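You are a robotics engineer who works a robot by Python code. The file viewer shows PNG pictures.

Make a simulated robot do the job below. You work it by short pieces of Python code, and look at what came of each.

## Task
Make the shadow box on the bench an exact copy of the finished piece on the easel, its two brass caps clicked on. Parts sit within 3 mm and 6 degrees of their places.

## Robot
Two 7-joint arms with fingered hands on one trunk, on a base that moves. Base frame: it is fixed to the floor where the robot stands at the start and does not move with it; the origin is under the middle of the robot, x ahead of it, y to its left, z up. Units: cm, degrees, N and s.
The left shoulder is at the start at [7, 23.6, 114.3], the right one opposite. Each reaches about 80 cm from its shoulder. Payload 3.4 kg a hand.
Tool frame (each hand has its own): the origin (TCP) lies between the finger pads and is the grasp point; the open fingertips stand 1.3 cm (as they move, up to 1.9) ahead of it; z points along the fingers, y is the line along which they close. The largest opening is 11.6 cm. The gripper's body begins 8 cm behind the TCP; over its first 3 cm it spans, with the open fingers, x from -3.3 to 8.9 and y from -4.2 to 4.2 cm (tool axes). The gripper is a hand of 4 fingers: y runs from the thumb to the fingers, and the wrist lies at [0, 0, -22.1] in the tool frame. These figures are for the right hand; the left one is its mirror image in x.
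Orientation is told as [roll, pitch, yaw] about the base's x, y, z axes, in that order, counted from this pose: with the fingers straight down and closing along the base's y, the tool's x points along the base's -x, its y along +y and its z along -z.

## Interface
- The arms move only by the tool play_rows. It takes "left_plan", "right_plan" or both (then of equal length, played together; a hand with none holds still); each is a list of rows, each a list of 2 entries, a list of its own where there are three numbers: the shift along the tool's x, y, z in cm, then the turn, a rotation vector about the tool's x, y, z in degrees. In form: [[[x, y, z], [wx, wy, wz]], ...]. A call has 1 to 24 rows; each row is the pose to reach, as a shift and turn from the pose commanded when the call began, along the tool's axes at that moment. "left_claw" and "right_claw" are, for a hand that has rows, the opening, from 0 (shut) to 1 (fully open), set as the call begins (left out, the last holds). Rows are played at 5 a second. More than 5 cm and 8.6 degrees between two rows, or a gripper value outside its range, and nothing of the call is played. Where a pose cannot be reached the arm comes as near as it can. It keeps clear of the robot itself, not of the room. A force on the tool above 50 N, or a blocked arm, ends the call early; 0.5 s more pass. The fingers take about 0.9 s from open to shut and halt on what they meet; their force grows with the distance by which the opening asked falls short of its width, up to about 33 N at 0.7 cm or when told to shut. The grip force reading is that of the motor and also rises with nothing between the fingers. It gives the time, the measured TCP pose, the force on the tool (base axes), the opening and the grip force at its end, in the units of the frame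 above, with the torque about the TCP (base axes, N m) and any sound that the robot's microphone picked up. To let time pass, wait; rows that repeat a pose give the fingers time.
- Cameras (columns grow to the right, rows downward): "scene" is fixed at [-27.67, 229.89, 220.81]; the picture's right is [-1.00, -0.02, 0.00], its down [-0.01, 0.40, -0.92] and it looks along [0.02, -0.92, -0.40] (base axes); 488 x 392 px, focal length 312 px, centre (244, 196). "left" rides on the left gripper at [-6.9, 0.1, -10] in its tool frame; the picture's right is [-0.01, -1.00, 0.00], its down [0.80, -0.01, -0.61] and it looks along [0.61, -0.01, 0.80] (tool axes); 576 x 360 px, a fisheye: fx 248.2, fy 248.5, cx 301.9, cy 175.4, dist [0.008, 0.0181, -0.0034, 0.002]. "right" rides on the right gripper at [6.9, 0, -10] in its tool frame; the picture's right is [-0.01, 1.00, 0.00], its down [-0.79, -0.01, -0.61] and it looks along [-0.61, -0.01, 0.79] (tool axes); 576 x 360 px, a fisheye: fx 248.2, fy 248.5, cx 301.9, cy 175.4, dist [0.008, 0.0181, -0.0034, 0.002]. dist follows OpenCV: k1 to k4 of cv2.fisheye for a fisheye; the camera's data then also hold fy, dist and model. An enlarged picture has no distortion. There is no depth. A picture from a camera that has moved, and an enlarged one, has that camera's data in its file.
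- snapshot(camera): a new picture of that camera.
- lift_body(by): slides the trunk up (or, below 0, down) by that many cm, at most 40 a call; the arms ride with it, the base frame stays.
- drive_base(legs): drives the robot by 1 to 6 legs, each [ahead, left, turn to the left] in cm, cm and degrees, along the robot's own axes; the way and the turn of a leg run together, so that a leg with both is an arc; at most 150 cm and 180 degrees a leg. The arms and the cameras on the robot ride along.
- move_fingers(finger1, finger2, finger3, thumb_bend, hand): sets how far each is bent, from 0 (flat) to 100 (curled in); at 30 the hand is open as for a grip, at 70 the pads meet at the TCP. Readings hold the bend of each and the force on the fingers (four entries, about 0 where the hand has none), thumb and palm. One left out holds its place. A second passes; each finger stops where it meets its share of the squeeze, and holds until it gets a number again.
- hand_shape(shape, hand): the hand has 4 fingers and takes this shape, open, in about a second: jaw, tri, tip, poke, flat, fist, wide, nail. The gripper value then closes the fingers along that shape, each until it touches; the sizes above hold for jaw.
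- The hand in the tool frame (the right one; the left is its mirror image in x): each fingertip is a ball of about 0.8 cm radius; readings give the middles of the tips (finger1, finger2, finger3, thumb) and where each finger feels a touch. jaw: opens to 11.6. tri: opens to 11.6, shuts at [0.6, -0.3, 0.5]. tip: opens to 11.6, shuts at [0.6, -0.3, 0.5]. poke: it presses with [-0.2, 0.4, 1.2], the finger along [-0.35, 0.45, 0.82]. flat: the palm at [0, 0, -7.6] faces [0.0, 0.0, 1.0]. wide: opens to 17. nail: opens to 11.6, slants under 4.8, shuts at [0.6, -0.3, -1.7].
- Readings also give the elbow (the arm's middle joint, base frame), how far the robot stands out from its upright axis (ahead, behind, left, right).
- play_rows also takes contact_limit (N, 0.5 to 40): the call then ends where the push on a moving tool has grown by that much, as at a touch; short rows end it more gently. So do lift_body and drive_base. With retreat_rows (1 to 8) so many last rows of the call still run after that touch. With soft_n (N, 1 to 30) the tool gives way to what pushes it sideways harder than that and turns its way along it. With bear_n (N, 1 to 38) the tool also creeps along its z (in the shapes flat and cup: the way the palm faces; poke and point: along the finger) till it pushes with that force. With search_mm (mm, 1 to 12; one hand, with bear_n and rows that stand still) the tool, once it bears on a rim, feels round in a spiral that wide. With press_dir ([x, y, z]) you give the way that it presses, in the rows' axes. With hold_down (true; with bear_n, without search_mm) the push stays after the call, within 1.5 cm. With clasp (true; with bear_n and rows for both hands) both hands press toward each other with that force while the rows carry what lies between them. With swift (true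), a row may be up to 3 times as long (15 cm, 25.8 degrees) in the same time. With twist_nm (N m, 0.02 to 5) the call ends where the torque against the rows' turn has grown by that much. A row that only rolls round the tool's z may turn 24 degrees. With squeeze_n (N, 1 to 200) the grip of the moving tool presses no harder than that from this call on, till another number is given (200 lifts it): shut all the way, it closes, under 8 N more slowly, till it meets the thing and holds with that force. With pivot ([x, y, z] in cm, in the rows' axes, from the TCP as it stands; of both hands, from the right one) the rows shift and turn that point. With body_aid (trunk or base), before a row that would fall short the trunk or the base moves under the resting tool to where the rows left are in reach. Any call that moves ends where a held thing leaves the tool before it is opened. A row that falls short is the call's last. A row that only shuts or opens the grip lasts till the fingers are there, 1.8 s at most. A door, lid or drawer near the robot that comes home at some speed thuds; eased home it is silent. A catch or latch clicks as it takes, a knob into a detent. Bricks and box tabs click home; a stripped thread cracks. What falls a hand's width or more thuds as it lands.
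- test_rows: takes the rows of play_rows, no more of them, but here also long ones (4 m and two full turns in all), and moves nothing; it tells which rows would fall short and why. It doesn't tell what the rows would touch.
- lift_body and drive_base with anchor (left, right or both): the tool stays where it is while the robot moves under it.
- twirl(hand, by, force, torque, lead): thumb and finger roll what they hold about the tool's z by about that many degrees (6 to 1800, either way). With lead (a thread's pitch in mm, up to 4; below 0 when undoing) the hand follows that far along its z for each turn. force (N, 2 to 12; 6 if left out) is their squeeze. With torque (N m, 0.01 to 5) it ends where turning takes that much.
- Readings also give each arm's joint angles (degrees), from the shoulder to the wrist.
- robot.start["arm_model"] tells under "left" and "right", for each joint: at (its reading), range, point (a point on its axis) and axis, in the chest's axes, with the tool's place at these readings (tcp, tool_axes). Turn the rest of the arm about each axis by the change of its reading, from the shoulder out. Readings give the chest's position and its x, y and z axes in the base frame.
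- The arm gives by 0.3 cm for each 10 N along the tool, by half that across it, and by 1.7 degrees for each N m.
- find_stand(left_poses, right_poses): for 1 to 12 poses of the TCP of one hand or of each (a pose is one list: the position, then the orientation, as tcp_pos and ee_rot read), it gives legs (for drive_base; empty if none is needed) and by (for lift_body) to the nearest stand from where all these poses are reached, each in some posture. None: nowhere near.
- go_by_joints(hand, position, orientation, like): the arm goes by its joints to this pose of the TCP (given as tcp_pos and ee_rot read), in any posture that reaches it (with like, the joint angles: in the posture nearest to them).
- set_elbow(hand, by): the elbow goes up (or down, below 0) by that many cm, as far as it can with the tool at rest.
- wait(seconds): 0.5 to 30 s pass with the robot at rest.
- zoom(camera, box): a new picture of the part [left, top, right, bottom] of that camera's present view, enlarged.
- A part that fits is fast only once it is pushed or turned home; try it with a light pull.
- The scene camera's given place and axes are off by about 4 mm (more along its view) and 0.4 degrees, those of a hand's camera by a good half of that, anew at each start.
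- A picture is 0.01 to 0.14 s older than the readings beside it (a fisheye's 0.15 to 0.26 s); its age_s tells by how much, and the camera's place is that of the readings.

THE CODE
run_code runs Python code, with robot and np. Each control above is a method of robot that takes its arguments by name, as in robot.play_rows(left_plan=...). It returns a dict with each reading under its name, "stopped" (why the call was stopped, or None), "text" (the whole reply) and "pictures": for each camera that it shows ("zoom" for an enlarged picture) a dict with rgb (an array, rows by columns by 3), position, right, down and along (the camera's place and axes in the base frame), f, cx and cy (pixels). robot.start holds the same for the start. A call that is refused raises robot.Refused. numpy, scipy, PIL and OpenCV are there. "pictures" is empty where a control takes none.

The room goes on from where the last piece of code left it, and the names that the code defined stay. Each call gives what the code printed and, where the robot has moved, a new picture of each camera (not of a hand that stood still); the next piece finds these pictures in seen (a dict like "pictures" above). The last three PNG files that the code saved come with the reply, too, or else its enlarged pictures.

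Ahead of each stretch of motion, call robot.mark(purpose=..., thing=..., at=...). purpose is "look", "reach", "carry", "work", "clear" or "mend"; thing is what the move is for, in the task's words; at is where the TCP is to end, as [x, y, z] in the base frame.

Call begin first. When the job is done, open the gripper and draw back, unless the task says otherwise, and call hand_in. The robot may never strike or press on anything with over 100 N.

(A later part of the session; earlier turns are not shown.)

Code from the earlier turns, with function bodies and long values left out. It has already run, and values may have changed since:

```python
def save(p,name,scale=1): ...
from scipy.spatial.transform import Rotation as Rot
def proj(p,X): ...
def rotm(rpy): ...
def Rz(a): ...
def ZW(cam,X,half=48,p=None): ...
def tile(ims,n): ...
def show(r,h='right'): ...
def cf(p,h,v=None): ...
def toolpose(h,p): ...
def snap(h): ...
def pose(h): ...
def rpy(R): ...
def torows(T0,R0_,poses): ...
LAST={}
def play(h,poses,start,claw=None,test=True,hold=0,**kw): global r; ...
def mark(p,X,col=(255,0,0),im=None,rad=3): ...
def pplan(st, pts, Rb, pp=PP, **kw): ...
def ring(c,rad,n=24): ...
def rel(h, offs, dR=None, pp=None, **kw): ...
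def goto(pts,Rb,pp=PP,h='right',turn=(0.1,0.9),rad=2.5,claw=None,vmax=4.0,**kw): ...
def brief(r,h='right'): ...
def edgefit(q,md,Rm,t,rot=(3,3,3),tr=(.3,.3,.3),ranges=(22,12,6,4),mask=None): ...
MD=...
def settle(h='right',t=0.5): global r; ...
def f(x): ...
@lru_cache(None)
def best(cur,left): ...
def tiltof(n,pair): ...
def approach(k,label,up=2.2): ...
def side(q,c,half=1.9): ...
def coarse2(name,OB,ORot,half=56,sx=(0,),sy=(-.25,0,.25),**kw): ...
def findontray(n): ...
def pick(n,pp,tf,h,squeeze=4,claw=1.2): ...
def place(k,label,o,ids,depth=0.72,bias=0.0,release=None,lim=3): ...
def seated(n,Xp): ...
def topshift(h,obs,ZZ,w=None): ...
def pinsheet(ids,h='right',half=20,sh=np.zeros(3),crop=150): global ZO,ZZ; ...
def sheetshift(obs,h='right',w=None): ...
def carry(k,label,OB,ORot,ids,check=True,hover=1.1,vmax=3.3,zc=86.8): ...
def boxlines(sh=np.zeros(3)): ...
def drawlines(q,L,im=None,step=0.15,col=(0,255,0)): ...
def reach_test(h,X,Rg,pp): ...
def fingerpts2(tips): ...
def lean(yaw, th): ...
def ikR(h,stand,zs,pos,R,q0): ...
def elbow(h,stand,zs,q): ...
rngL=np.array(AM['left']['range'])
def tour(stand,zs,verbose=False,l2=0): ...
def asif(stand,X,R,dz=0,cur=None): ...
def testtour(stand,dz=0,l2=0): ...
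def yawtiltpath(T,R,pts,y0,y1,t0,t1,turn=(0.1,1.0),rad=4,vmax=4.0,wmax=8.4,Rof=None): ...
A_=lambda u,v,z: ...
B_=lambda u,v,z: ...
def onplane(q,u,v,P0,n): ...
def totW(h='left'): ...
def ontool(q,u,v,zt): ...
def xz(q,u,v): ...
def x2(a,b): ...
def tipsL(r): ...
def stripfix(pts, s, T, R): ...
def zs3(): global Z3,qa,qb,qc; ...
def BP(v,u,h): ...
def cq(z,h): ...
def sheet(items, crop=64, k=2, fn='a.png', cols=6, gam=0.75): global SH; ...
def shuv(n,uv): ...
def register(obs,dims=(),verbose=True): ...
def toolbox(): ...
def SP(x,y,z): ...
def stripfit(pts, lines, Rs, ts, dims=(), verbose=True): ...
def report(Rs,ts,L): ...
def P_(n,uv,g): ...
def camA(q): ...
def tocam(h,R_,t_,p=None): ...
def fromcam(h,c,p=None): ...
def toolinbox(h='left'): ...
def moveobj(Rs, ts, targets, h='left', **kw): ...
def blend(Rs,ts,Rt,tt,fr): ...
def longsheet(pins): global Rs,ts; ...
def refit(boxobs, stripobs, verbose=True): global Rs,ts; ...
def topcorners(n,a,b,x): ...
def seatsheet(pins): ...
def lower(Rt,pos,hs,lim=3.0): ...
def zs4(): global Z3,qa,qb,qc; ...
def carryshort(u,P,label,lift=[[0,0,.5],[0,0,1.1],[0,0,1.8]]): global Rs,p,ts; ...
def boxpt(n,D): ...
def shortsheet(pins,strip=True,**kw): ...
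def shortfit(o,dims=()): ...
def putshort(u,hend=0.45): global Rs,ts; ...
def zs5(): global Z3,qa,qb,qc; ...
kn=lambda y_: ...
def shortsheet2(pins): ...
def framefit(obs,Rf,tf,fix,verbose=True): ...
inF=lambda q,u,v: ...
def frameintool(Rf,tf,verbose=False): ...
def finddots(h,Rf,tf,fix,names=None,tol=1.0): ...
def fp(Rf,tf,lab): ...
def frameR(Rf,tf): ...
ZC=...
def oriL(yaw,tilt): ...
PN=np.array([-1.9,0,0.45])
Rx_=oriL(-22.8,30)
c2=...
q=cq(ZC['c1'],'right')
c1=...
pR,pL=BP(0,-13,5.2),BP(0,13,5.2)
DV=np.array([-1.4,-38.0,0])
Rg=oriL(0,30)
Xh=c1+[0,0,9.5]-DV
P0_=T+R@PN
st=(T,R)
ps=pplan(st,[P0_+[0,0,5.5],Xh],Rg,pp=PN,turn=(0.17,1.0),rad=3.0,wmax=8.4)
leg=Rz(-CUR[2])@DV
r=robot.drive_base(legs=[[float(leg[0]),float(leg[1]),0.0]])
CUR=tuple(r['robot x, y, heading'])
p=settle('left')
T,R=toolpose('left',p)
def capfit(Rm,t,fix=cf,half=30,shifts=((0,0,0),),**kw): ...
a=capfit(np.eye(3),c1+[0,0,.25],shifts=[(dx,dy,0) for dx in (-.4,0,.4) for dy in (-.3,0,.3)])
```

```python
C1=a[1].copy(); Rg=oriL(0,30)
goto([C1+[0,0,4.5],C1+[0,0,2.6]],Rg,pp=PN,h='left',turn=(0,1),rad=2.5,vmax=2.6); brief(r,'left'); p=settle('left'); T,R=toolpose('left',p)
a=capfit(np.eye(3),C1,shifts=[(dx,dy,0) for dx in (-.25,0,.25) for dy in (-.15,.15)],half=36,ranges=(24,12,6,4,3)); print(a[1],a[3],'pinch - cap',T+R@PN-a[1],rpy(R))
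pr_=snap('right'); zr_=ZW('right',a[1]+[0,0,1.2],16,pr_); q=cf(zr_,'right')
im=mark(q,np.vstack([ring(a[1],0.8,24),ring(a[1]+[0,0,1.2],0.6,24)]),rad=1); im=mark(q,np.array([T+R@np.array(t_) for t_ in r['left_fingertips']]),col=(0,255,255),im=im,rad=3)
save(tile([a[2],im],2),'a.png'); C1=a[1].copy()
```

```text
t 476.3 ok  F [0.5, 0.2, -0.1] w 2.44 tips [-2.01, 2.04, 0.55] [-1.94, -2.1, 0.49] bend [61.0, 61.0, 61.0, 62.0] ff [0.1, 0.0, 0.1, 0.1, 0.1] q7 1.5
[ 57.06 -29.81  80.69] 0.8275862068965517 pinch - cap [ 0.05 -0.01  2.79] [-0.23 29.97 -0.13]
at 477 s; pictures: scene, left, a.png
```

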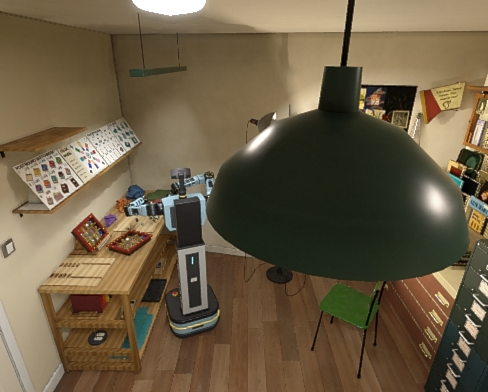

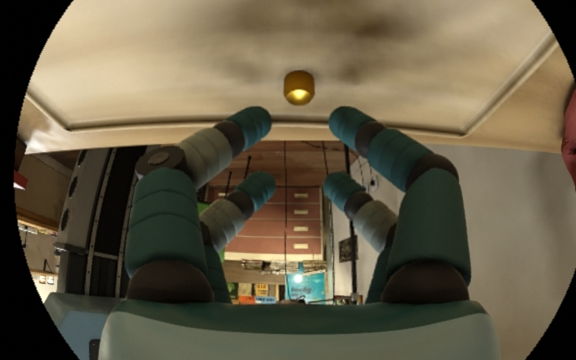

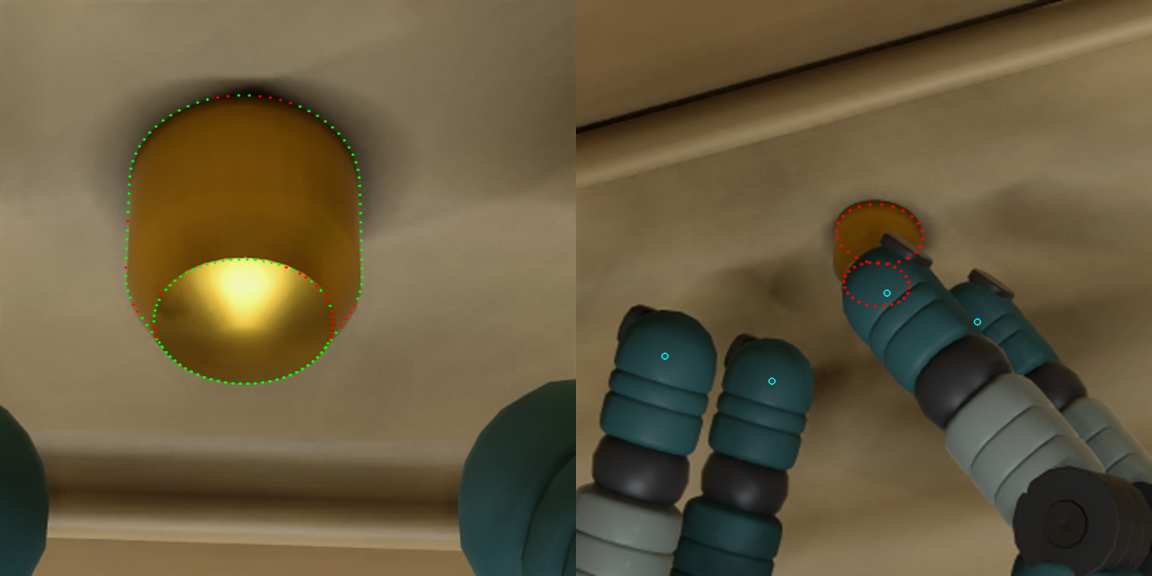

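```python
st=pose('left'); q_=np.array(r['left_joint angles'])
for yw in (0,-22.8):
    Rg=oriL(yw,3); out=[]
    for nm,X in (('c1',C1+[0,0,1]),('pR up',pR+[0,0,4]),('pR',pR),('c2',c2+[0,0,1]),('pL up',pL+[0,0,4]),('pL',pL)):
        q_,e=ikR('left',CUR,114.1,X-Rg@PN,Rg,q_); out.append((X-Rg@PN,Rg)); print(yw,nm,q_.round(),round(e,2),elbow('left',CUR,114.1,q_).round())
    print(robot.test_rows(left_plan=torows(*st,out))['text'].split('left fingertips')[0])
```

```text
0 c1 [ 76.  38. -87.  83. -98.  82.  23.] 0.0 [ 66.  -1. 109.]
0 pR up [ 80. 102. -84. 143. -89.  85.  19.] 0.05 [ 68.  27. 115.]
0 pR [ 75. 101. -90. 142. -97.  78.  19.] 0.0 [ 68.  27. 115.]
0 c2 [ 75.  73. -89.  91. -92.  77.  -5.] 0.0 [ 71.  14. 111.]
0 pL up [ 72. 146. -90. 129. -82.  80. -41.] 2.43 [ 53.  40. 121.]
0 pL [ 36. 146. -90. 131. -66.  42. -50.] 0.82 [ 56.  32. 131.]
every row is in reach

-22.8 c1 [-65. 146.  40.  96. -66.  49.  -1.] 3.12 [ 65.  -1. 122.]
-22.8 pR up [ -1. 144. -21. 143. -56.  39. -21.] 0.15 [ 61.  18. 136.]
-22.8 pR [-13. 145. -20. 142. -64.  29. -14.] 0.0 [ 62.  14. 135.]
-22.8 c2 [-49. 135.   5.  91. -46.  46. -41.] 0.0 [ 68.   6. 125.]
-22.8 pL up [ 71. 146. -90. 128. -82.  80. -64.] 2.53 [ 53.  40. 121.]
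-22.8 pL [ 34. 146. -90. 130. -66.  42. -73.] 0.88 [ 56.  32. 132.]
left hand would fall short: row 5, 6 (row 5: joint 2 at its end (1 is at the shoulder); short by 3.9 cm and 0.0 degrees; another posture of the arm reaches the last pose; with body_aid the robot looks for a place from which the rows are in reach)
at 477 s; pictures: scene
```

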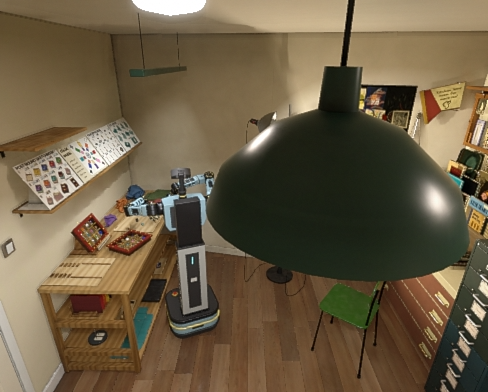

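```python
pl=snap('left'); pr=snap('right'); ps=robot.snapshot(camera='scene')['pictures']['scene']
save(tile([pl['rgb'],pr['rgb']],1),'a.png',1.5)
z=ZW('left',C1+[0,0,0.6],40,pl); save(z,'b.png')
print(pose('left')); print(C1,c2,PN)
show(r,'left')
print(r['text'])
```

```text
(array([ 55.69, -29.81,  84.81]), array([[-0.87,  0.  , -0.5 ],
       [ 0.  ,  1.  , -0.  ],
       [ 0.5 , -0.  , -0.87]]))
[ 57.06 -29.81  80.69] [ 76.86 -14.94  80.6 ] [-1.9   0.    0.45]
t 476.8 stopped None tcp [55.79, -29.69, 84.7] [-0.4, 30.0, -0.2] F [0.4, -0.1, 0.5] Tq [0.01, -0.01, 0.0] w 2.44 grip 0.0
  tips [[-2.01, 2.04, 0.55], [1.89, 2.04, 0.49], [1.87, -2.11, 0.5], [-1.94, -2.1, 0.49]] bend [61.0, 61.0, 61.0, 62.0] ff [0.0, 0.1, 0.1, 0.0, 0.0, 0.0] q [70.2, 41.6, -77.8, 70.5, -73.5, 81.8, 1.5]
t: 476.8
left_tcp_pos: [55.79, -29.69, 84.7]
left_ee_rot: [-0.4, 30.0, -0.2]
left_wrist_force: [0.4, -0.1, 0.5]
left_mean force: [0.02, -0.1, -0.11]
left_torque: [0.01, -0.01, 0.0]
left_width: 2.44
left_finger_force: 0.0
left_shape: jaw
left_bend: [61.0, 61.0, 61.0, 62.0]
left_finger forces: [0.0, 0.1, 0.1, 0.0, 0.0, 0.0]
left_fingertips: [[-2.01, 2.04, 0.55], [1.89, 2.04, 0.49], [1.87, -2.11, 0.5], [-1.94, -2.1, 0.49]]
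left_joint angles: [70.2, 41.6, -77.8, 70.5, -73.5, 81.8, 1.5]
left_elbow: [66.49, 1.18, 108.37]
right_tcp_pos: [40.11, -18.32, 101.94]
right_ee_rot: [0.2, -25.2, -21.3]
right_wrist_force: [-0.4, 0.0, 0.2]
right_mean force: [-0.44, 0.03, 0.25]
right_torque: [-0.02, -0.02, 0.0]
right_width: 11.58
right_finger_force: 0.1
right_shape: jaw
right_bend: [30.0, 30.0, 30.0, 29.0]
right_finger forces: [0.0, 0.0, 0.0, 0.0, 0.0, 0.0]
right_fingertips: [[1.81, 6.62, 0.6], [-1.96, 6.58, 0.5], [-1.95, -6.62, 0.45], [1.93, -6.62, 0.48]]
right_joint angles: [114.1, 17.6, -94.6, 120.6, -90.6, 67.3, 150.3]
right_elbow: [4.29, -28.62, 125.77]
trunk travel left (down, up): [-65.6, 28.4]
robot x, y, heading: [19.1, 11.79, -67.5]
stands out: [61.6, 26.3, 46.6, 34.9]
chest position: [19.32, 11.47, 114.91]
chest axes: [[0.3839, -0.9234, -0.0029], [0.9234, 0.3839, -0.0009], [0.0019, -0.0024, 1.0]]
at 477 s; pictures: a.png, b.png
```

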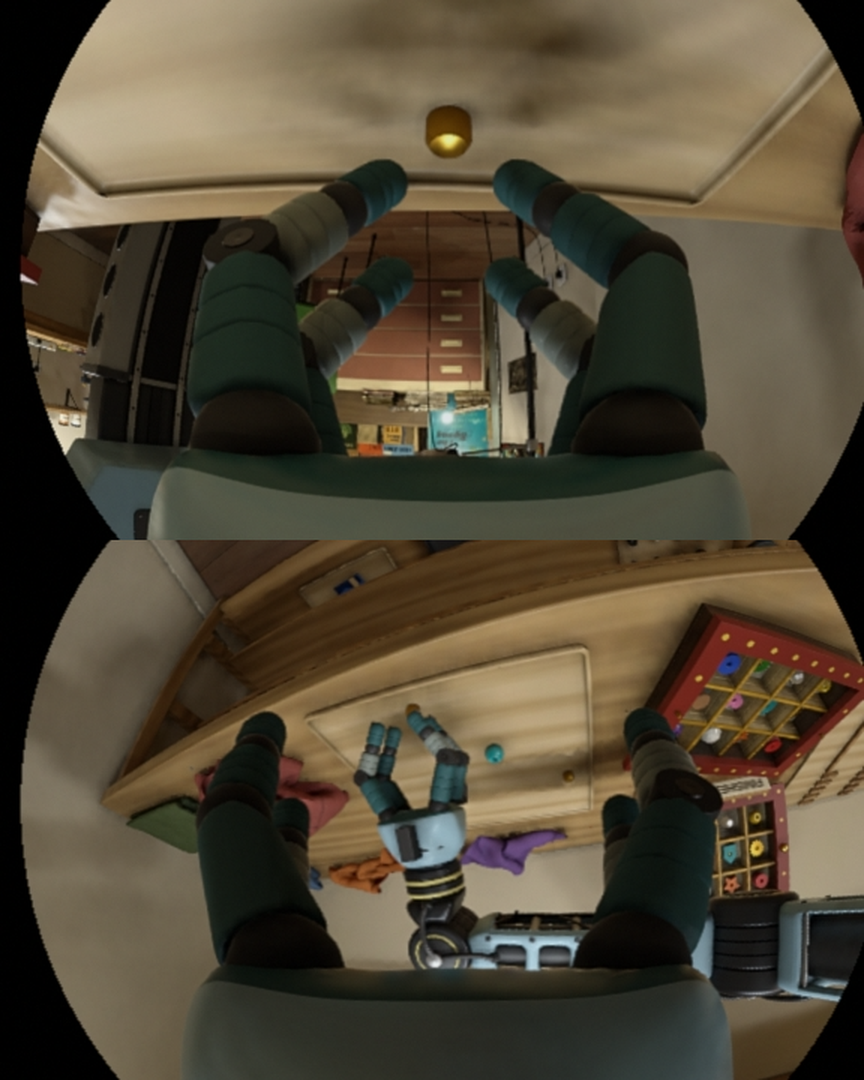

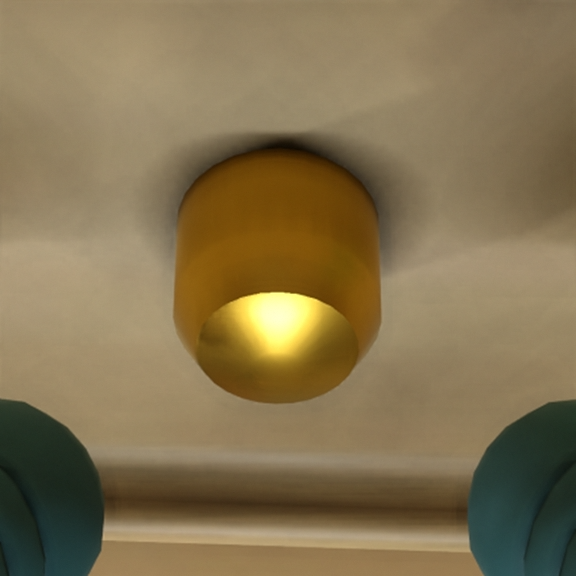

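```python
print(rngL)
q0=np.array(r['left_joint angles'])
for nm,X in [('cap1',C1+[0,0,0.95]),('R',BP(0,-12.99,5.2)),('cap2',c2+[0,0,1.0]),('L',BP(0,12.99,5.2))]:
    print(nm,X)
    for yaw in [-60,-40,-20,0,20,40,60,90]:
        R=oriL(yaw,3); T=X-R@PN
        a=ikR('left',CUR,0,T,R,q0)
        print('  ',yaw,[np.round(x,1) for x in a] if isinstance(a,tuple) else a)
```

```text
[[ -66.  170.]
 [ -23.  147.]
 [-147.  147.]
 [   2.  144.]
 [-164.  164.]
 [-115.  115.]
 [-172.  172.]]
cap1 [ 57.06 -29.81  81.64]
   -60 [array([163.6,   4.6, -75.7,  11.4, -97.5,  79.7, -69.1]), np.float64(42.2)]
   -40 [array([163.3,   4.8, -75.3,  11.4, -95.1,  79. , -46.4]), np.float64(42.1)]
   -20 [array([162.5,   4.9, -71.7,  11.4, -96.7,  78.4, -24.5]), np.float64(42.0)]
   0 [array([ 159.9,    3.6,  -46.8,   11.4, -120.5,   79.6,   -4.3]), np.float64(41.9)]
   20 [array([ 158.8,    2.7,  -37.5,   11.4, -129.7,   79.3,   15.2]), np.float64(41.7)]
   40 [array([ 160.7,    4.4,  -65.9,   11.4, -102.8,   76.1,   35.4]), np.float64(41.6)]
   60 [array([161.1,   4.4, -73.2,  11.4, -97.3,  74.7,  54. ]), np.float64(41.5)]
   90 [array([161.8,   4.3, -82.4,  11.4, -91.6,  73.5,  80.9]), np.float64(41.4)]
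R [61.66 -2.16 85.91]
   -60 [array([ 169. ,    7.7,  -44.9,   21.8, -163. ,   98.5, -107.4]), np.float64(43.4)]
   -40 [array([ 169. ,    7.8,  -37.2,   21.6, -163. ,   98.7,  -80.4]), np.float64(43.4)]
   -20 [array([ 169. ,    7.8,  -30.4,   21. , -163. ,   98.4,  -54.1]), np.float64(43.3)]
   0 [array([ 169. ,    7.8,  -25.8,   20.3, -163. ,   97.6,  -29.8]), np.float64(43.1)]
   20 [array([ 169. ,    7.7,  -23.8,   19.6, -163. ,   96.6,   -7.9]), np.float64(42.8)]
   40 [array([ 169. ,    7.6,  -24.1,   18.9, -163. ,   95.6,   11.8]), np.float64(42.5)]
   60 [array([ 169. ,    7.5,  -26. ,   18.4, -163. ,   94.5,   30. ]), np.float64(42.2)]
   90 [array([ 169. ,    7.5,  -30.9,   17.9, -163. ,   93.3,   55.4]), np.float64(41.9)]
cap2 [ 76.86 -14.94  81.6 ]
   -60 [array([ 168.4,   11.5,  -99.9,   11.4, -109.5,   82.5, -106.1]), np.float64(41.9)]
   -40 [array([ 167.2,   11.9,  -86. ,   11.4, -119.6,   83.6,  -83.4]), np.float64(41.9)]
   -20 [array([ 166.9,   12.2,  -82.1,   11.4, -120.2,   83.4,  -60.2]), np.float64(41.8)]
   0 [array([ 166.1,   12.5,  -76. ,   11.4, -123.5,   83.1,  -37.8]), np.float64(41.7)]
   20 [array([ 165.1,   12.6,  -68.6,   11.4, -129. ,   82.6,  -16.6]), np.float64(41.6)]
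   40 [array([ 164.5,   12.7,  -67.2,   11.4, -129.9,   81.7,    3.9]), np.float64(41.4)]
   60 [array([ 164.4,   12.9,  -70.2,   11.4, -127.5,   80.5,   23.6]), np.float64(41.3)]
   90 [array([ 163.7,   12.9,  -69. ,   11.4, -130.9,   79.5,   51.3]), np.float64(41.1)]
L [71.72 21.79 85.91]
   -60 [array([   4.9,  146. ,   80.4,   45.8, -163. ,   96. , -162.8]), np.float64(45.1)]
   -40 [array([   4.4,  146. ,   82.2,   46.2, -163. ,   97. , -141.2]), np.float64(45.3)]
   -20 [array([   3.5,  146. ,   85.1,   46.4, -163. ,   97.8, -118.6]), np.float64(45.6)]
   0 [array([   2.3,  146. ,   88.8,   46.3, -163. ,   98.2,  -95.2]), np.float64(45.7)]
   20 [array([   4.1,  146. ,   90. ,   45. , -152.7,   97.5,  -62.9]), np.float64(45.6)]
   40 [array([   5.6,  146. ,   90. ,   43.3, -143.9,   96.1,  -33.4]), np.float64(45.4)]
   60 [array([   5.9,  146. ,   90. ,   42.2, -140.6,   95. ,   -9.7]), np.float64(45.1)]
   90 [array([   5.3,  146. ,   90. ,   41.7, -141.6,   93.7,   19.3]), np.float64(44.6)]
at 477 s; pictures: none, as the robot has not moved
```

```python
np.set_printoptions(linewidth=200)
for nm,X in [('cap1',C1+[0,0,0.95]),('R',BP(0,-12.99,5.2)),('cap2',c2+[0,0,1.0]),('L',BP(0,12.99,5.2))]:
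    print(nm,X)
    for zs in [114.1,122,130]:
      for yaw in [-40,0,40,80]:
        R=oriL(yaw,3); T=X-R@PN
        a=ikR('left',CUR,zs,T,R,q0)
        print('  ',zs,yaw,np.round(a[0]),round(a[1],2))
```

```text
cap1 [ 57.06 -29.81  81.64]
   114.1 -40 [ 77.  39. -89.  85. -97.  83. -16.] 0.0
   114.1 0 [ 76.  38. -87.  83. -98.  82.  23.] 0.0
   114.1 40 [  75.   37.  -86.   82. -100.   81.   63.] 0.0
   114.1 80 [  73.   36.  -83.   80. -103.   82.  102.] 0.0
   122 -40 [  70.   35.  -93.   77. -100.   74.  -19.] 0.0
   122 0 [  69.   34.  -91.   75. -101.   73.   21.] 0.0
   122 40 [  68.   33.  -88.   74. -104.   73.   60.] 0.0
   122 80 [  66.   32.  -85.   72. -108.   73.   99.] 0.0
   130 -40 [  63.   27.  -96.   63. -101.   65.  -24.] 0.0
   130 0 [  62.   26.  -94.   61. -102.   64.   15.] 0.0
   130 40 [  61.   25.  -91.   59. -104.   63.   54.] 0.0
   130 80 [  60.   25.  -88.   57. -108.   64.   94.] 0.0
R [61.66 -2.16 85.91]
   114.1 -40 [ 67. 102. -82. 142. -96.  78. -21.] 0.0
   114.1 0 [ 67. 101. -82. 142. -96.  77.  19.] 0.0
   114.1 40 [ 68. 100. -82. 141. -97.  76.  60.] 0.0
   114.1 80 [ 68.  99. -83. 140. -99.  76. 100.] 0.0
   122 -40 [  58.   95.  -90.  136. -109.   67.  -18.] 0.0
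   122 0 [  59.   94.  -90.  135. -109.   66.   22.] 0.0
   122 40 [  59.   93.  -90.  135. -110.   65.   63.] 0.0
   122 80 [  60.   93.  -90.  134. -112.   64.  103.] 0.0
   130 -40 [  51.   85.  -97.  125. -119.   57.  -14.] 0.0
   130 0 [  50.   84.  -95.  125. -119.   56.   26.] 0.0
   130 40 [  49.   84.  -93.  124. -120.   55.   66.] 0.0
   130 80 [  48.   84.  -92.  123. -122.   55.  107.] 0.0
cap2 [ 76.86 -14.94  81.6 ]
   114.1 -40 [ 69.  73. -82.  91. -94.  80. -45.] 0.0
   114.1 0 [ 69.  73. -82.  91. -93.  79.  -5.] 0.0
   114.1 40 [ 69.  72. -81.  89. -94.  77.  35.] 0.0
   114.1 80 [ 69.  71. -81.  88. -96.  76.  74.] 0.0
   122 -40 [ 63.  68. -87.  83. -95.  69. -47.] 0.0
   122 0 [ 63.  67. -86.  83. -95.  68.  -7.] 0.0
   122 40 [ 62.  66. -85.  81. -96.  67.  33.] 0.0
   122 80 [ 62.  65. -84.  80. -97.  66.  73.] 0.0
   130 -40 [ 57.  59. -91.  70. -95.  59. -50.] 0.0
   130 0 [ 56.  58. -89.  70. -94.  58. -11.] 0.0
   130 40 [ 56.  57. -88.  68. -95.  57.  29.] 0.0
   130 80 [ 55.  57. -87.  66. -96.  56.  68.] 0.0
L [71.72 21.79 85.91]
   114.1 -40 [ 33. 146. -90. 130. -67.  41. -90.] 0.88
   114.1 0 [ 36. 146. -90. 131. -66.  42. -50.] 0.82
   114.1 40 [ 38. 146. -90. 131. -67.  42.  -9.] 0.62
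   114.1 80 [ 40. 146. -90. 131. -69.  41.  32.] 0.36
   122 -40 [  54.  137. -108.  126.  -91.   43.  -77.] 0.0
   122 0 [  55.  137. -108.  126.  -90.   43.  -38.] 0.0
   122 40 [  56.  136. -108.  126.  -90.   42.    2.] 0.0
   122 80 [  58.  136. -108.  126.  -91.   42.   43.] 0.0
   130 -40 [  44.  118. -114.  116.  -97.   26.  -66.] 0.0
   130 0 [  48.  119. -116.  116.  -96.   26.  -27.] 0.0
   130 40 [  51.  119. -117.  116.  -96.   26.   12.] 0.0
   130 80 [  56.  120. -119.  116.  -99.   28.   53.] 0.0
at 477 s; pictures: none, as the robot has not moved
```

```python
robot.mark(purpose='reach',thing='first brass cap',at=[float(x) for x in (C1+[0,0,0.95]-oriL(0,3)@PN)])
T,R=pose('left'); P0=T+R@PN; P1=np.array([C1[0],C1[1],C1[2]+1.7]); ps=[]
for s in np.linspace(0,1,6)[1:]:
    e=s*s*(3-2*s)*0.5+0.5*s
    Rn=oriL(0,30-27*e); ps.append((P0+(P1-P0)*e-Rn@PN,Rn))
r=play('left',ps,(T,R)); brief(r,'left')
p=settle('left'); T,R=pose('left'); print(T+R@PN)
a=capfit(np.eye(3),C1,half=36,rot=(.01,.01,.01),tr=(.4,.4,.03)); print(a[1],a[3]); save(tile([a[2],p['rgb']],2),'a.png'); tipsL(r)
print('in tool',R.T@(a[1]-T))
```

```text
t 478.4 ok  F [-0.6, -0.6, -0.2] w 2.44 tips [-2.01, 2.04, 0.55] [-1.94, -2.1, 0.49] bend [61.0, 61.0, 61.0, 62.0] ff [0.0, 0.1, 0.0, 0.0, 0.1] q7 23.6
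[ 57.12 -29.98  82.35]
[ 57.   -29.74  80.64] 0.7988505747126436
   tips [[-2.01, 2.04, 0.55], [1.89, 2.04, 0.49], [1.87, -2.11, 0.5], [-1.94, -2.1, 0.49]] ff [0.0, 0.0, 0.0, 0.0, 0.0] F [-1.3, 0.2, -0.3]
in tool [-1.88  0.24  2.16]
at 479 s; pictures: scene, left, a.png
```

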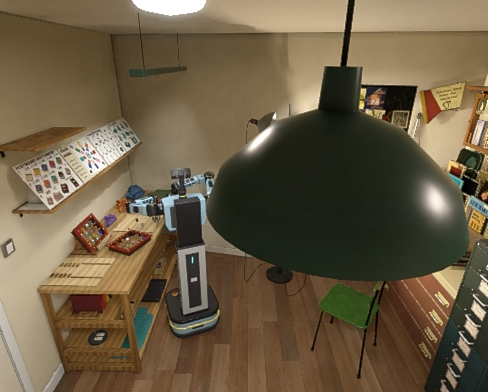

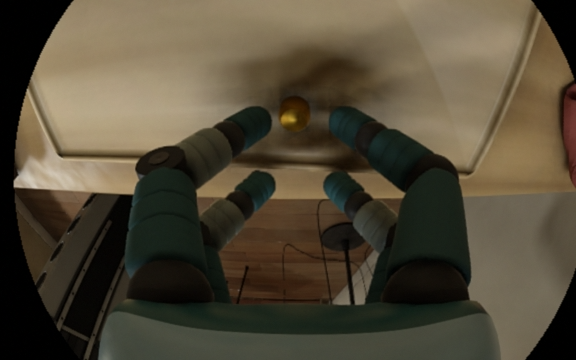

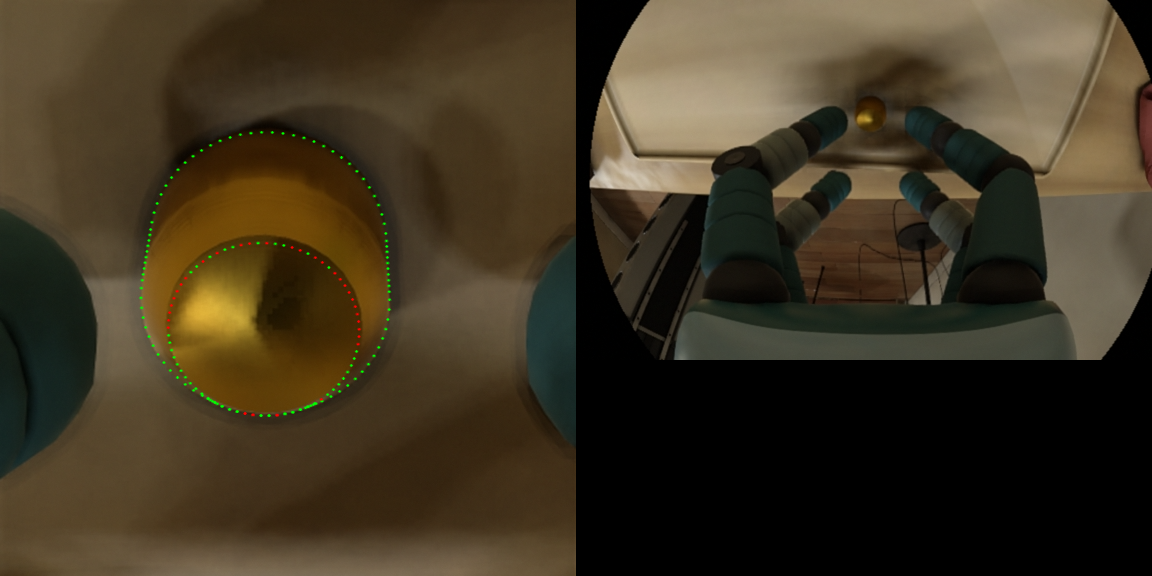

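```python
PB=np.array([-1.96,-0.03,0.52]); Cc=a[1].copy(); Pb=T+R@PB; d=Cc+[0,0,0.95]-Pb; print(d)
r=rel('left',[[d[0],d[1],-0.3],[d[0],d[1],d[2]+0.15],[d[0],d[1],d[2]],[d[0],d[1],d[2]-0.1],[d[0],d[1],d[2]-0.2]],contact_limit=1.5); brief(r,'left')
p=settle('left'); T,R=pose('left'); print(T+R@PB, r['left_mean force'])
a=capfit(np.eye(3),Cc,half=40,rot=(.01,.01,.01),tr=(.4,.4,.1)); print(a[1],a[3]); save(tile([a[2],p['rgb']],2),'a.png'); tipsL(r)
print('in tool',R.T@(a[1]-T))
```

```text
[-0.17  0.27 -0.69]
t 480.2 STOP stopped in row 4 (left hand): the force on the tool changed by as much as was asked; the c F [-0.1, 0.6, 0.4] w 2.44 tips [-2.01, 2.04, 0.55] [-1.94, -2.1, 0.49] bend [61.0, 61.0, 61.0, 62.0] ff [0.0, 0.1, 0.0, 0.0, 0.0] q7 23.9
[ 57.04 -29.82  81.93] [0.17, -0.17, 0.13]
[ 57.03 -29.79  80.76] 0.7183908045977011
   tips [[-2.01, 2.04, 0.55], [1.89, 2.04, 0.49], [1.87, -2.11, 0.5], [-1.94, -2.1, 0.49]] ff [0.1, 0.0, 0.1, 0.0, 0.1] F [0.1, -0.5, -0.3]
in tool [-2.01 -0.01  1.69]
at 481 s; pictures: scene, left, a.png
```

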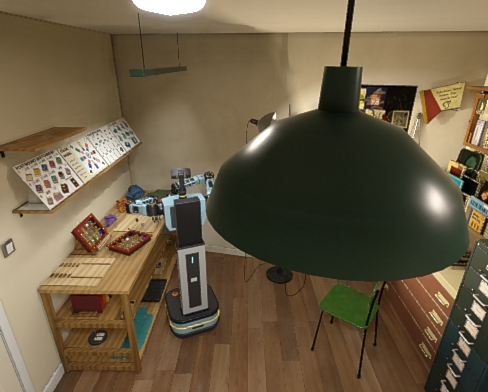

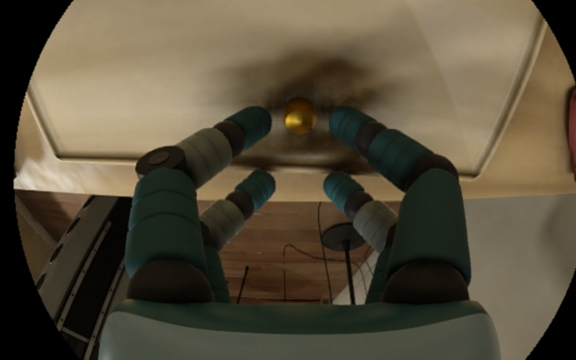

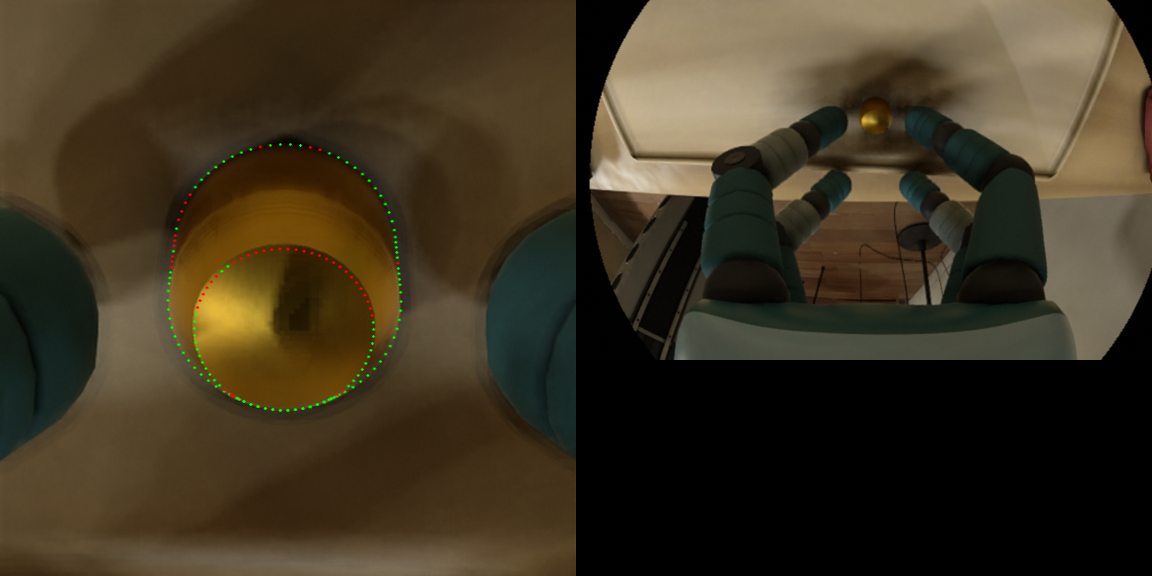

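```python
print(LAST['left']['stopped'])
T,R=pose('left'); dn=(R.T@[0,0,-1]).tolist()
r=robot.play_rows(left_plan=[[[0,0,0],[0,0,0]]]*4,bear_n=2.5,press_dir=dn); LAST['left']=r; brief(r,'left')
p=snap('left'); T,R=pose('left'); print(T+R@PB, r['left_mean force'])
a=capfit(np.eye(3),a[1],half=40,rot=(.01,.01,.01),tr=(.4,.4,.1)); print(a[1],a[3]); save(tile([a[2],p['rgb']],2),'a.png'); tipsL(r)
print('in tool',R.T@(a[1]-T))
```

```text
stopped in row 4 (left hand): the force on the tool changed by as much as was asked; the commanded pose now lies on the row's line, as far along as the tool got
t 481.6 ok  F [0.4, 0.8, 4.7] w 2.46 tips [-2.01, 2.04, 0.55] [-1.94, -2.1, 0.49] bend [61.0, 61.0, 62.0, 62.0] ff [0.1, 2.5, 1.6, 0.0, 0.1] q7 23.5
[ 57.08 -29.77  81.97] [0.31, 0.17, 2.01]
[ 57.04 -29.7   80.81] 0.6781609195402298
   tips [[-2.01, 2.04, 0.55], [1.89, 2.04, 0.49], [1.94, -2.02, 0.47], [-1.94, -2.1, 0.49]] ff [0.1, 2.5, 1.6, 0.0, 0.1] F [0.4, 0.8, 4.7]
in tool [-1.98  0.04  1.68]
at 482 s; pictures: scene, a.png
```

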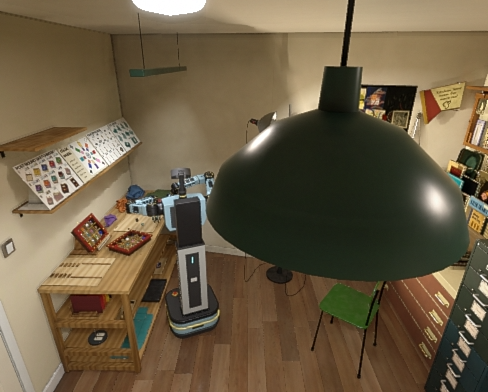

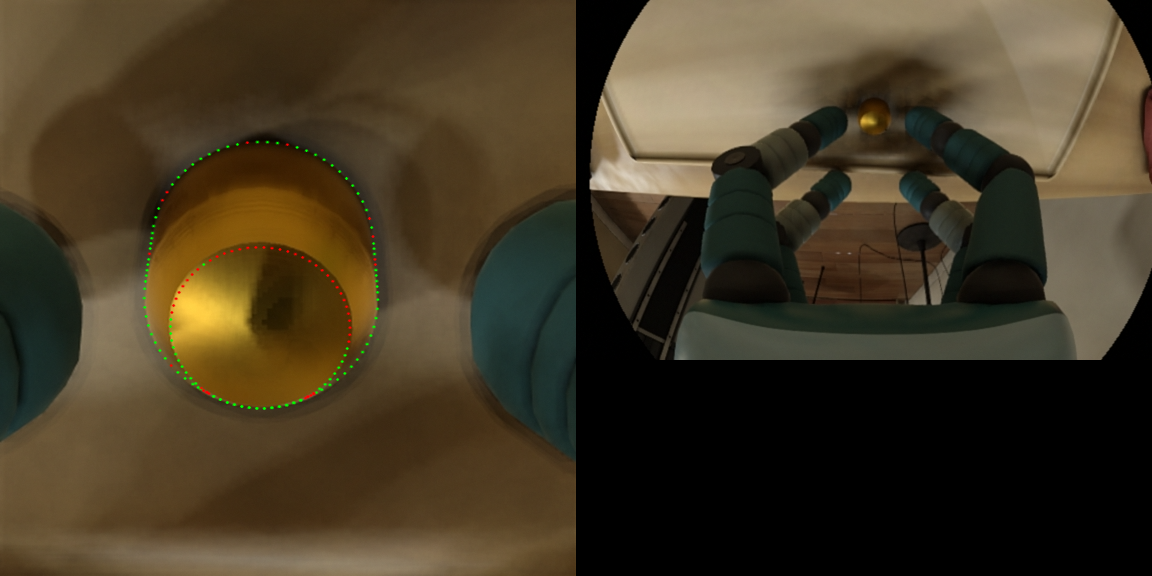

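```python
T,R=pose('left'); P0=T+R@PB; P1=np.array([a[1][0],a[1][1],P0[2]-0.2]); ps=[]
for s,dz in [(0.5,0.08),(1,0.05),(1,0)]:
    Rn=oriL(0,3+6*s); ps.append((P0+(P1-P0)*s+[0,0,dz]-Rn@PB,Rn))
r=play('left',ps,(T,R),hold=1); brief(r,'left')
p=snap('left'); T,R=pose('left'); print(T+R@PB, r['left_mean force'])
a=capfit(np.eye(3),a[1],half=40,rot=(.01,.01,.01),tr=(.4,.4,.1)); print(a[1],a[3]); save(tile([a[2],p['rgb']],2),'a.png'); tipsL(r)
print('in tool',R.T@(a[1]-T), 'ball - base',T+R@PB-a[1])
```

```text
t 483.4 ok  F [0.0, 0.2, 3.0] w 2.6 tips [-2.01, 2.04, 0.55] [-1.87, -1.96, 0.37] bend [61.0, 62.0, 61.0, 61.0] ff [0.4, 0.6, 0.9, 0.0, 0.0] q7 18.9
Traceback (most recent call last):
  File "code237", line 5, in <module>
    p=snap('left'); T,R=pose('left'); print(T+R@PB, r['left_mean force'])
                                                    ~^^^^^^^^^^^^^^^^^^^
KeyError: 'left_mean force'
at 483 s; pictures: scene, left
```

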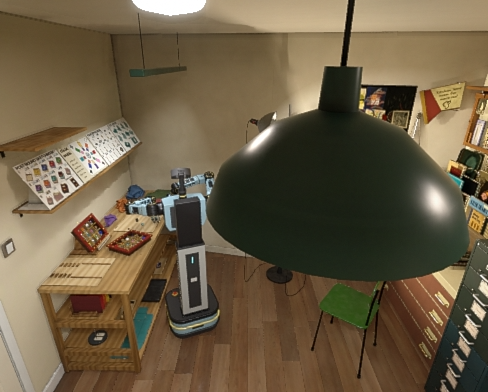

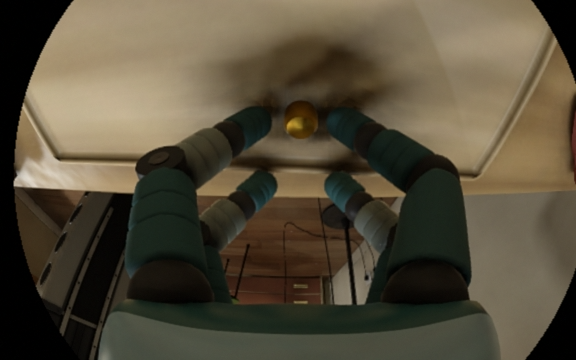

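```python
p=snap('left'); T,R=pose('left'); print(T+R@PB)
a=capfit(np.eye(3),a[1],half=40,rot=(.01,.01,.01),tr=(.4,.4,.1)); print(a[1],a[3]); save(tile([a[2],p['rgb']],2),'a.png'); tipsL(r); print(r['left_finger forces'],r['left_bend'])
print('in tool',R.T@(a[1]-T), 'ball - base',T+R@PB-a[1])
print(r['text'])
```

```text
[ 57.1  -29.6   81.57]
[ 56.99 -29.65  80.72] 0.6436781609195402
   tips [[-2.01, 2.04, 0.55], [1.85, 1.97, 0.41], [2.02, -2.07, 0.48], [-1.87, -1.96, 0.37]] ff [0.4, 0.6, 0.9, 0.0, 0.0] F [0.0, 0.2, 3.0]
[0.4, 0.6, 0.9, 0.0, 0.0, 0.0] [61.0, 62.0, 61.0, 61.0]
in tool [-1.99 -0.08  1.38] ball - base [0.1  0.05 0.85]
t: 483.4
left_tcp_pos: [55.41, -29.66, 82.33]
left_ee_rot: [0.0, 8.8, 0.1]
left_wrist_force: [0.0, 0.2, 3.0]
left_torque: [-0.01, 0.04, 0.03]
left_width: 2.6
left_finger_force: 0.0
left_shape: jaw
left_bend: [61.0, 62.0, 61.0, 61.0]
left_finger forces: [0.4, 0.6, 0.9, 0.0, 0.0, 0.0]
left_fingertips: [[-2.01, 2.04, 0.55], [1.85, 1.97, 0.41], [2.02, -2.07, 0.48], [-1.87, -1.96, 0.37]]
left_touch: [-, [1.4, 2.22, 1.41], [1.55, -2.19, 1.43], -]
left_joint angles: [74.7, 39.8, -86.4, 82.2, -92.7, 79.2, 18.9]
left_elbow: [66.34, -0.34, 109.03]
right_tcp_pos: [40.08, -18.33, 101.95]
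right_ee_rot: [0.2, -25.2, -21.3]
right_wrist_force: [-0.6, 0.9, 0.5]
right_torque: [0.0, 0.0, 0.0]
right_width: 11.58
right_finger_force: 0.0
right_shape: jaw
right_bend: [30.0, 30.0, 30.0, 29.0]
right_finger forces: [0.0, 0.1, 0.0, 0.0, 0.0, 0.0]
right_fingertips: [[1.81, 6.62, 0.6], [-1.96, 6.58, 0.5], [-1.95, -6.62, 0.45], [1.93, -6.62, 0.48]]
right_joint angles: [114.1, 17.6, -94.6, 120.6, -90.6, 67.3, 150.2]
right_elbow: [4.29, -28.62, 125.77]
left joints allow a turn about the tool's z of: [190.0, -150.0]
trunk travel left (down, up): [-65.6, 28.4]
robot x, y, heading: [19.1, 11.79, -67.5]
stands out: [58.7, 26.3, 45.7, 34.9]
chest position: [19.35, 11.4, 114.91]
chest axes: [[0.3839, -0.9234, -0.0028], [0.9234, 0.3839, -0.0006], [0.0017, -0.0023, 1.0]]
at 483 s; pictures: a.png
```

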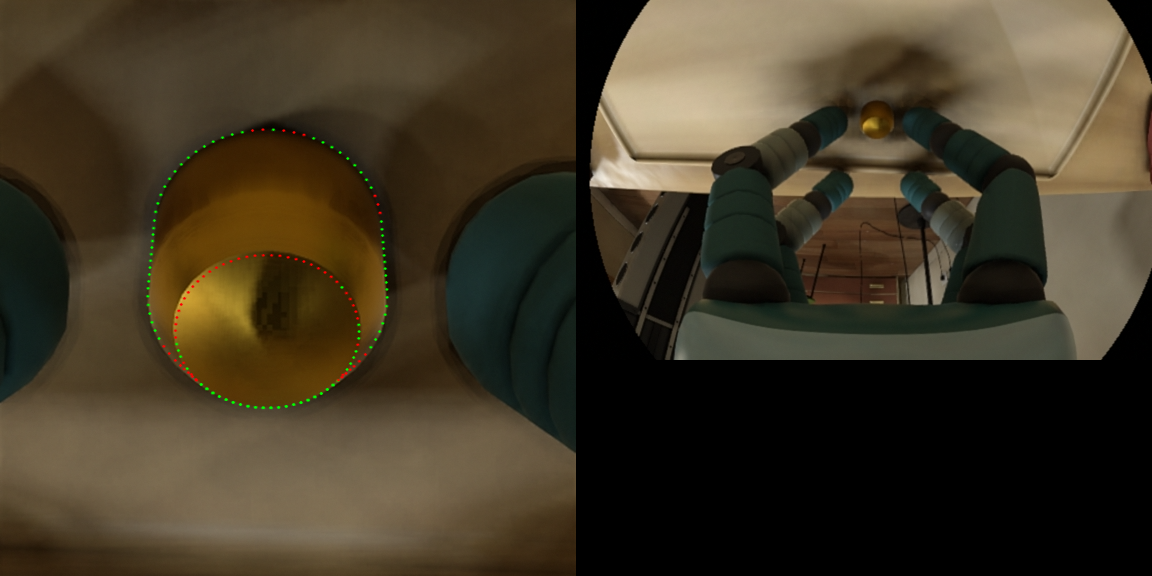

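```python
r=robot.play_rows(left_plan=[[[0,0,0],[0,0,0]]]*3,left_claw=0.5/11.6,squeeze_n=6); LAST['left']=r; brief(r,'left'); tipsL(r)
p=snap('left'); T,R=pose('left'); print(T+R@PB)
a=capfit(np.eye(3),a[1],half=40,rot=(.1,.1,.01),tr=(.2,.2,.1)); print(a[1],a[3],a[0][:,2]); save(tile([a[2],p['rgb']],2),'a.png')
print('in tool',R.T@(a[1]-T), 'ball - base',T+R@PB-a[1]); print(r['left_touch'] if 'left_touch' in r else None)
```

```text
t 484.6 ok  F [0.4, -1.1, 1.7] w 1.13 tips [-1.88, 1.38, 0.43] [-1.87, -1.3, 0.38] bend [66.0, 71.0, 71.0, 66.0] ff [4.9, 0.0, 0.0, 0.0, 5.0] q7 19.0
   tips [[-1.88, 1.38, 0.43], [1.97, 0.61, 0.15], [1.91, -0.74, 0.18], [-1.87, -1.3, 0.38]] ff [4.9, 0.0, 0.0, 0.0, 5.0] F [0.4, -1.1, 1.7]
[ 57.09 -29.56  81.52]
[ 56.88 -29.52  80.66] 0.6436781609195402 [ 0. -0.  1.]
in tool [-1.88  0.01  1.4 ] ball - base [ 0.21 -0.04  0.86]
[[-1.81, 0.91, 0.47], None, None, [-1.79, -0.74, 0.43]]
at 485 s; pictures: scene, left, a.png
```

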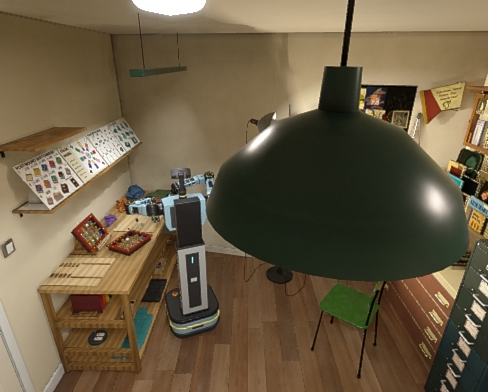

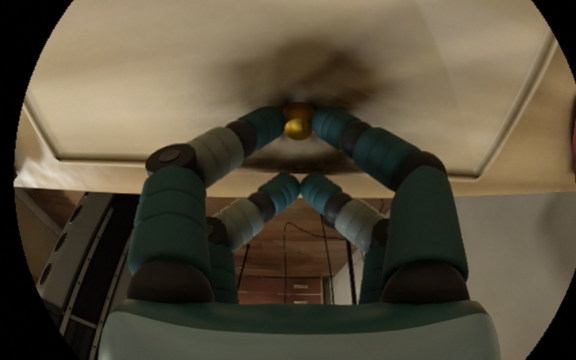

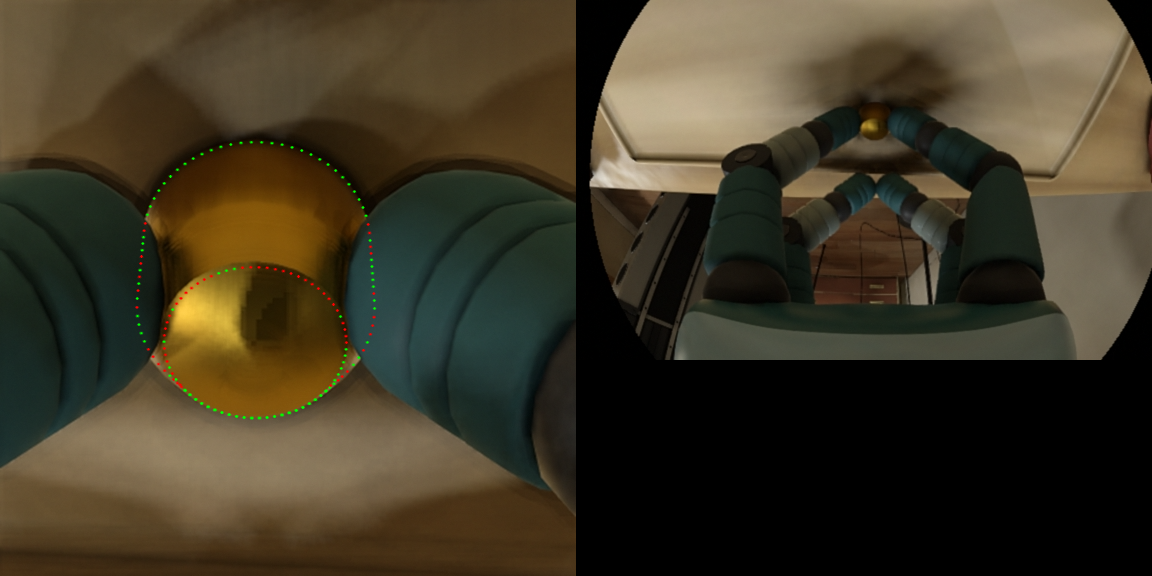

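```python
robot.mark(purpose='carry',thing='first brass cap',at=[float(x) for x in (BP(0,-12.99,5.1)-oriL(0,9)@PB)])
CAPt=R.T@(a[1]-T); CAPR=R.T@a[0]
r=rel('left',[[0,0,0.4],[0,0,1.1],[0,0,2.0]]); brief(r,'left'); tipsL(r)
p=snap('left'); T,R=pose('left')
a=capfit(R@CAPR,T+R@CAPt,half=40,rot=(.15,.15,.01),tr=(.2,.2,.1)); print(a[1],a[3],a[0][:,2]); save(tile([a[2],p['rgb']],2),'a.png')
print('in tool',R.T@(a[1]-T),CAPt); print(r['left_touch'] if 'left_touch' in r else None)
```

```text
t 485.7 ok  F [0.0, -0.1, -0.1] w 1.1 tips [-1.93, 1.46, 0.5] [-1.87, -1.3, 0.38] bend [65.0, 71.0, 70.0, 66.0] ff [2.5, 0.0, 0.0, 0.1, 2.6] q7 19.8
   tips [[-1.93, 1.46, 0.5], [1.92, 0.8, 0.34], [1.87, -0.81, 0.39], [-1.87, -1.3, 0.38]] ff [2.5, 0.0, 0.0, 0.1, 2.6] F [0.0, -0.1, -0.1]
[ 56.78 -29.71  82.73] 0.764367816091954 [0.01 0.   1.  ]
in tool [-1.92  0.04  1.4 ] [-1.88  0.01  1.4 ]
[[-1.78, 0.88, 0.62], None, None, [-1.79, -0.66, 0.62]]
at 486 s; pictures: scene, left, a.png
```

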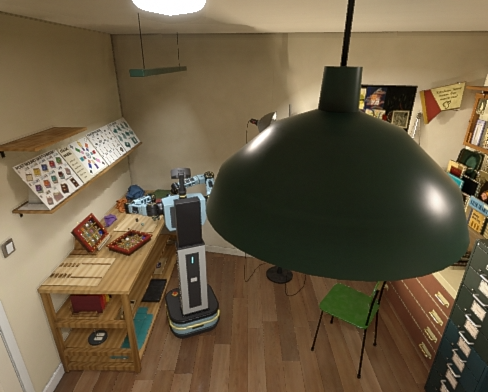

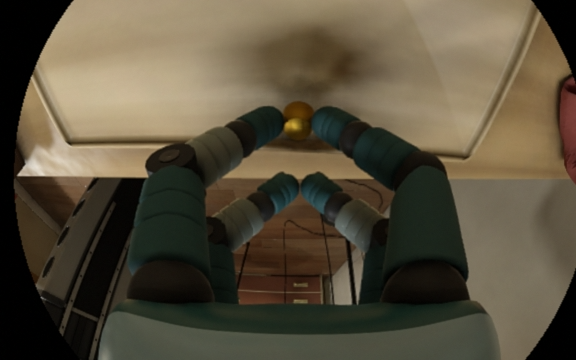

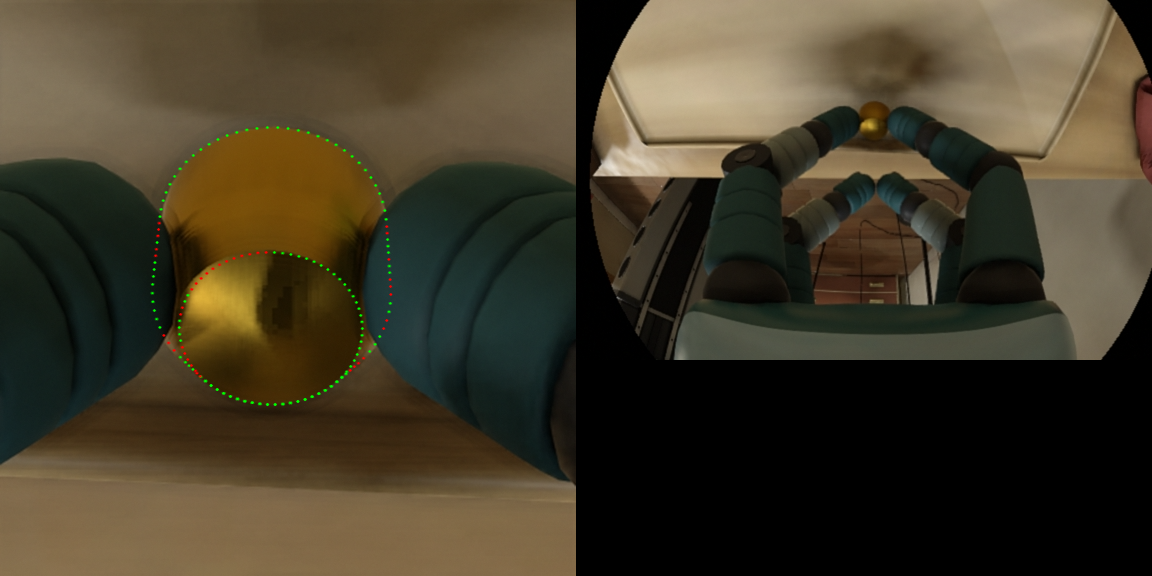

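```python
CAPt=R.T@(a[1]-T); CAPR=R.T@a[0]
r=robot.lift_body(by=5.0); brief(r,'left'); tipsL(r)
assert r['stopped'] is None and r['left_finger forces'][0]>1
RC=oriL(0,9)
r=goto([BP(0,-12.99,7.1)],RC,pp=CAPt,h='left',vmax=4.0); brief(r,'left'); tipsL(r)
p=settle('left'); T,R=pose('left')
a=capfit(R@CAPR,T+R@CAPt,half=60,rot=(.15,.15,.01),tr=(.2,.2,.1)); print(a[1],a[3],a[0][:,2]); save(tile([a[2],p['rgb']],2),'a.png')
print('in tool',R.T@(a[1]-T),CAPt); print(r['left_touch'] if 'left_touch' in r else None)
```

```text
t 486.9 ok  F [-0.1, -0.3, -0.2] w 1.1 tips [-1.93, 1.46, 0.5] [-1.87, -1.3, 0.38] bend [65.0, 71.0, 70.0, 66.0] ff [2.5, 0.0, 0.0, 0.0, 2.6] q7 19.9
   tips [[-1.93, 1.46, 0.5], [1.92, 0.8, 0.34], [1.87, -0.81, 0.39], [-1.87, -1.3, 0.38]] ff [2.5, 0.0, 0.0, 0.0, 2.6] F [-0.1, -0.3, -0.2]
t 489.2 STOP stopped in row 10 (left hand): the held thing left the tool; the commanded pose is now the F [0.0, 0.0, 0.8] w 0.47 tips [-1.92, 0.57, 0.24] [-1.9, -0.76, 0.28] bend [71.0, 71.0, 71.0, 69.0] ff [0.1, 0.0, 0.0, 0.0, 0.1] q7 16.4
   tips [[-1.92, 0.57, 0.24], [1.92, 0.58, 0.29], [1.94, -0.55, 0.32], [-1.9, -0.76, 0.28]] ff [0.1, 0.0, 0.0, 0.0, 0.1] F [0.0, 0.0, 0.8]
[61.2  -5.5  88.09] 0.5574712643678161 [0.01 0.01 1.  ]
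in tool [-1.88  0.02  1.42] [-1.92  0.04  1.4 ]
None
at 490 s; pictures: scene, right, left, a.png
```

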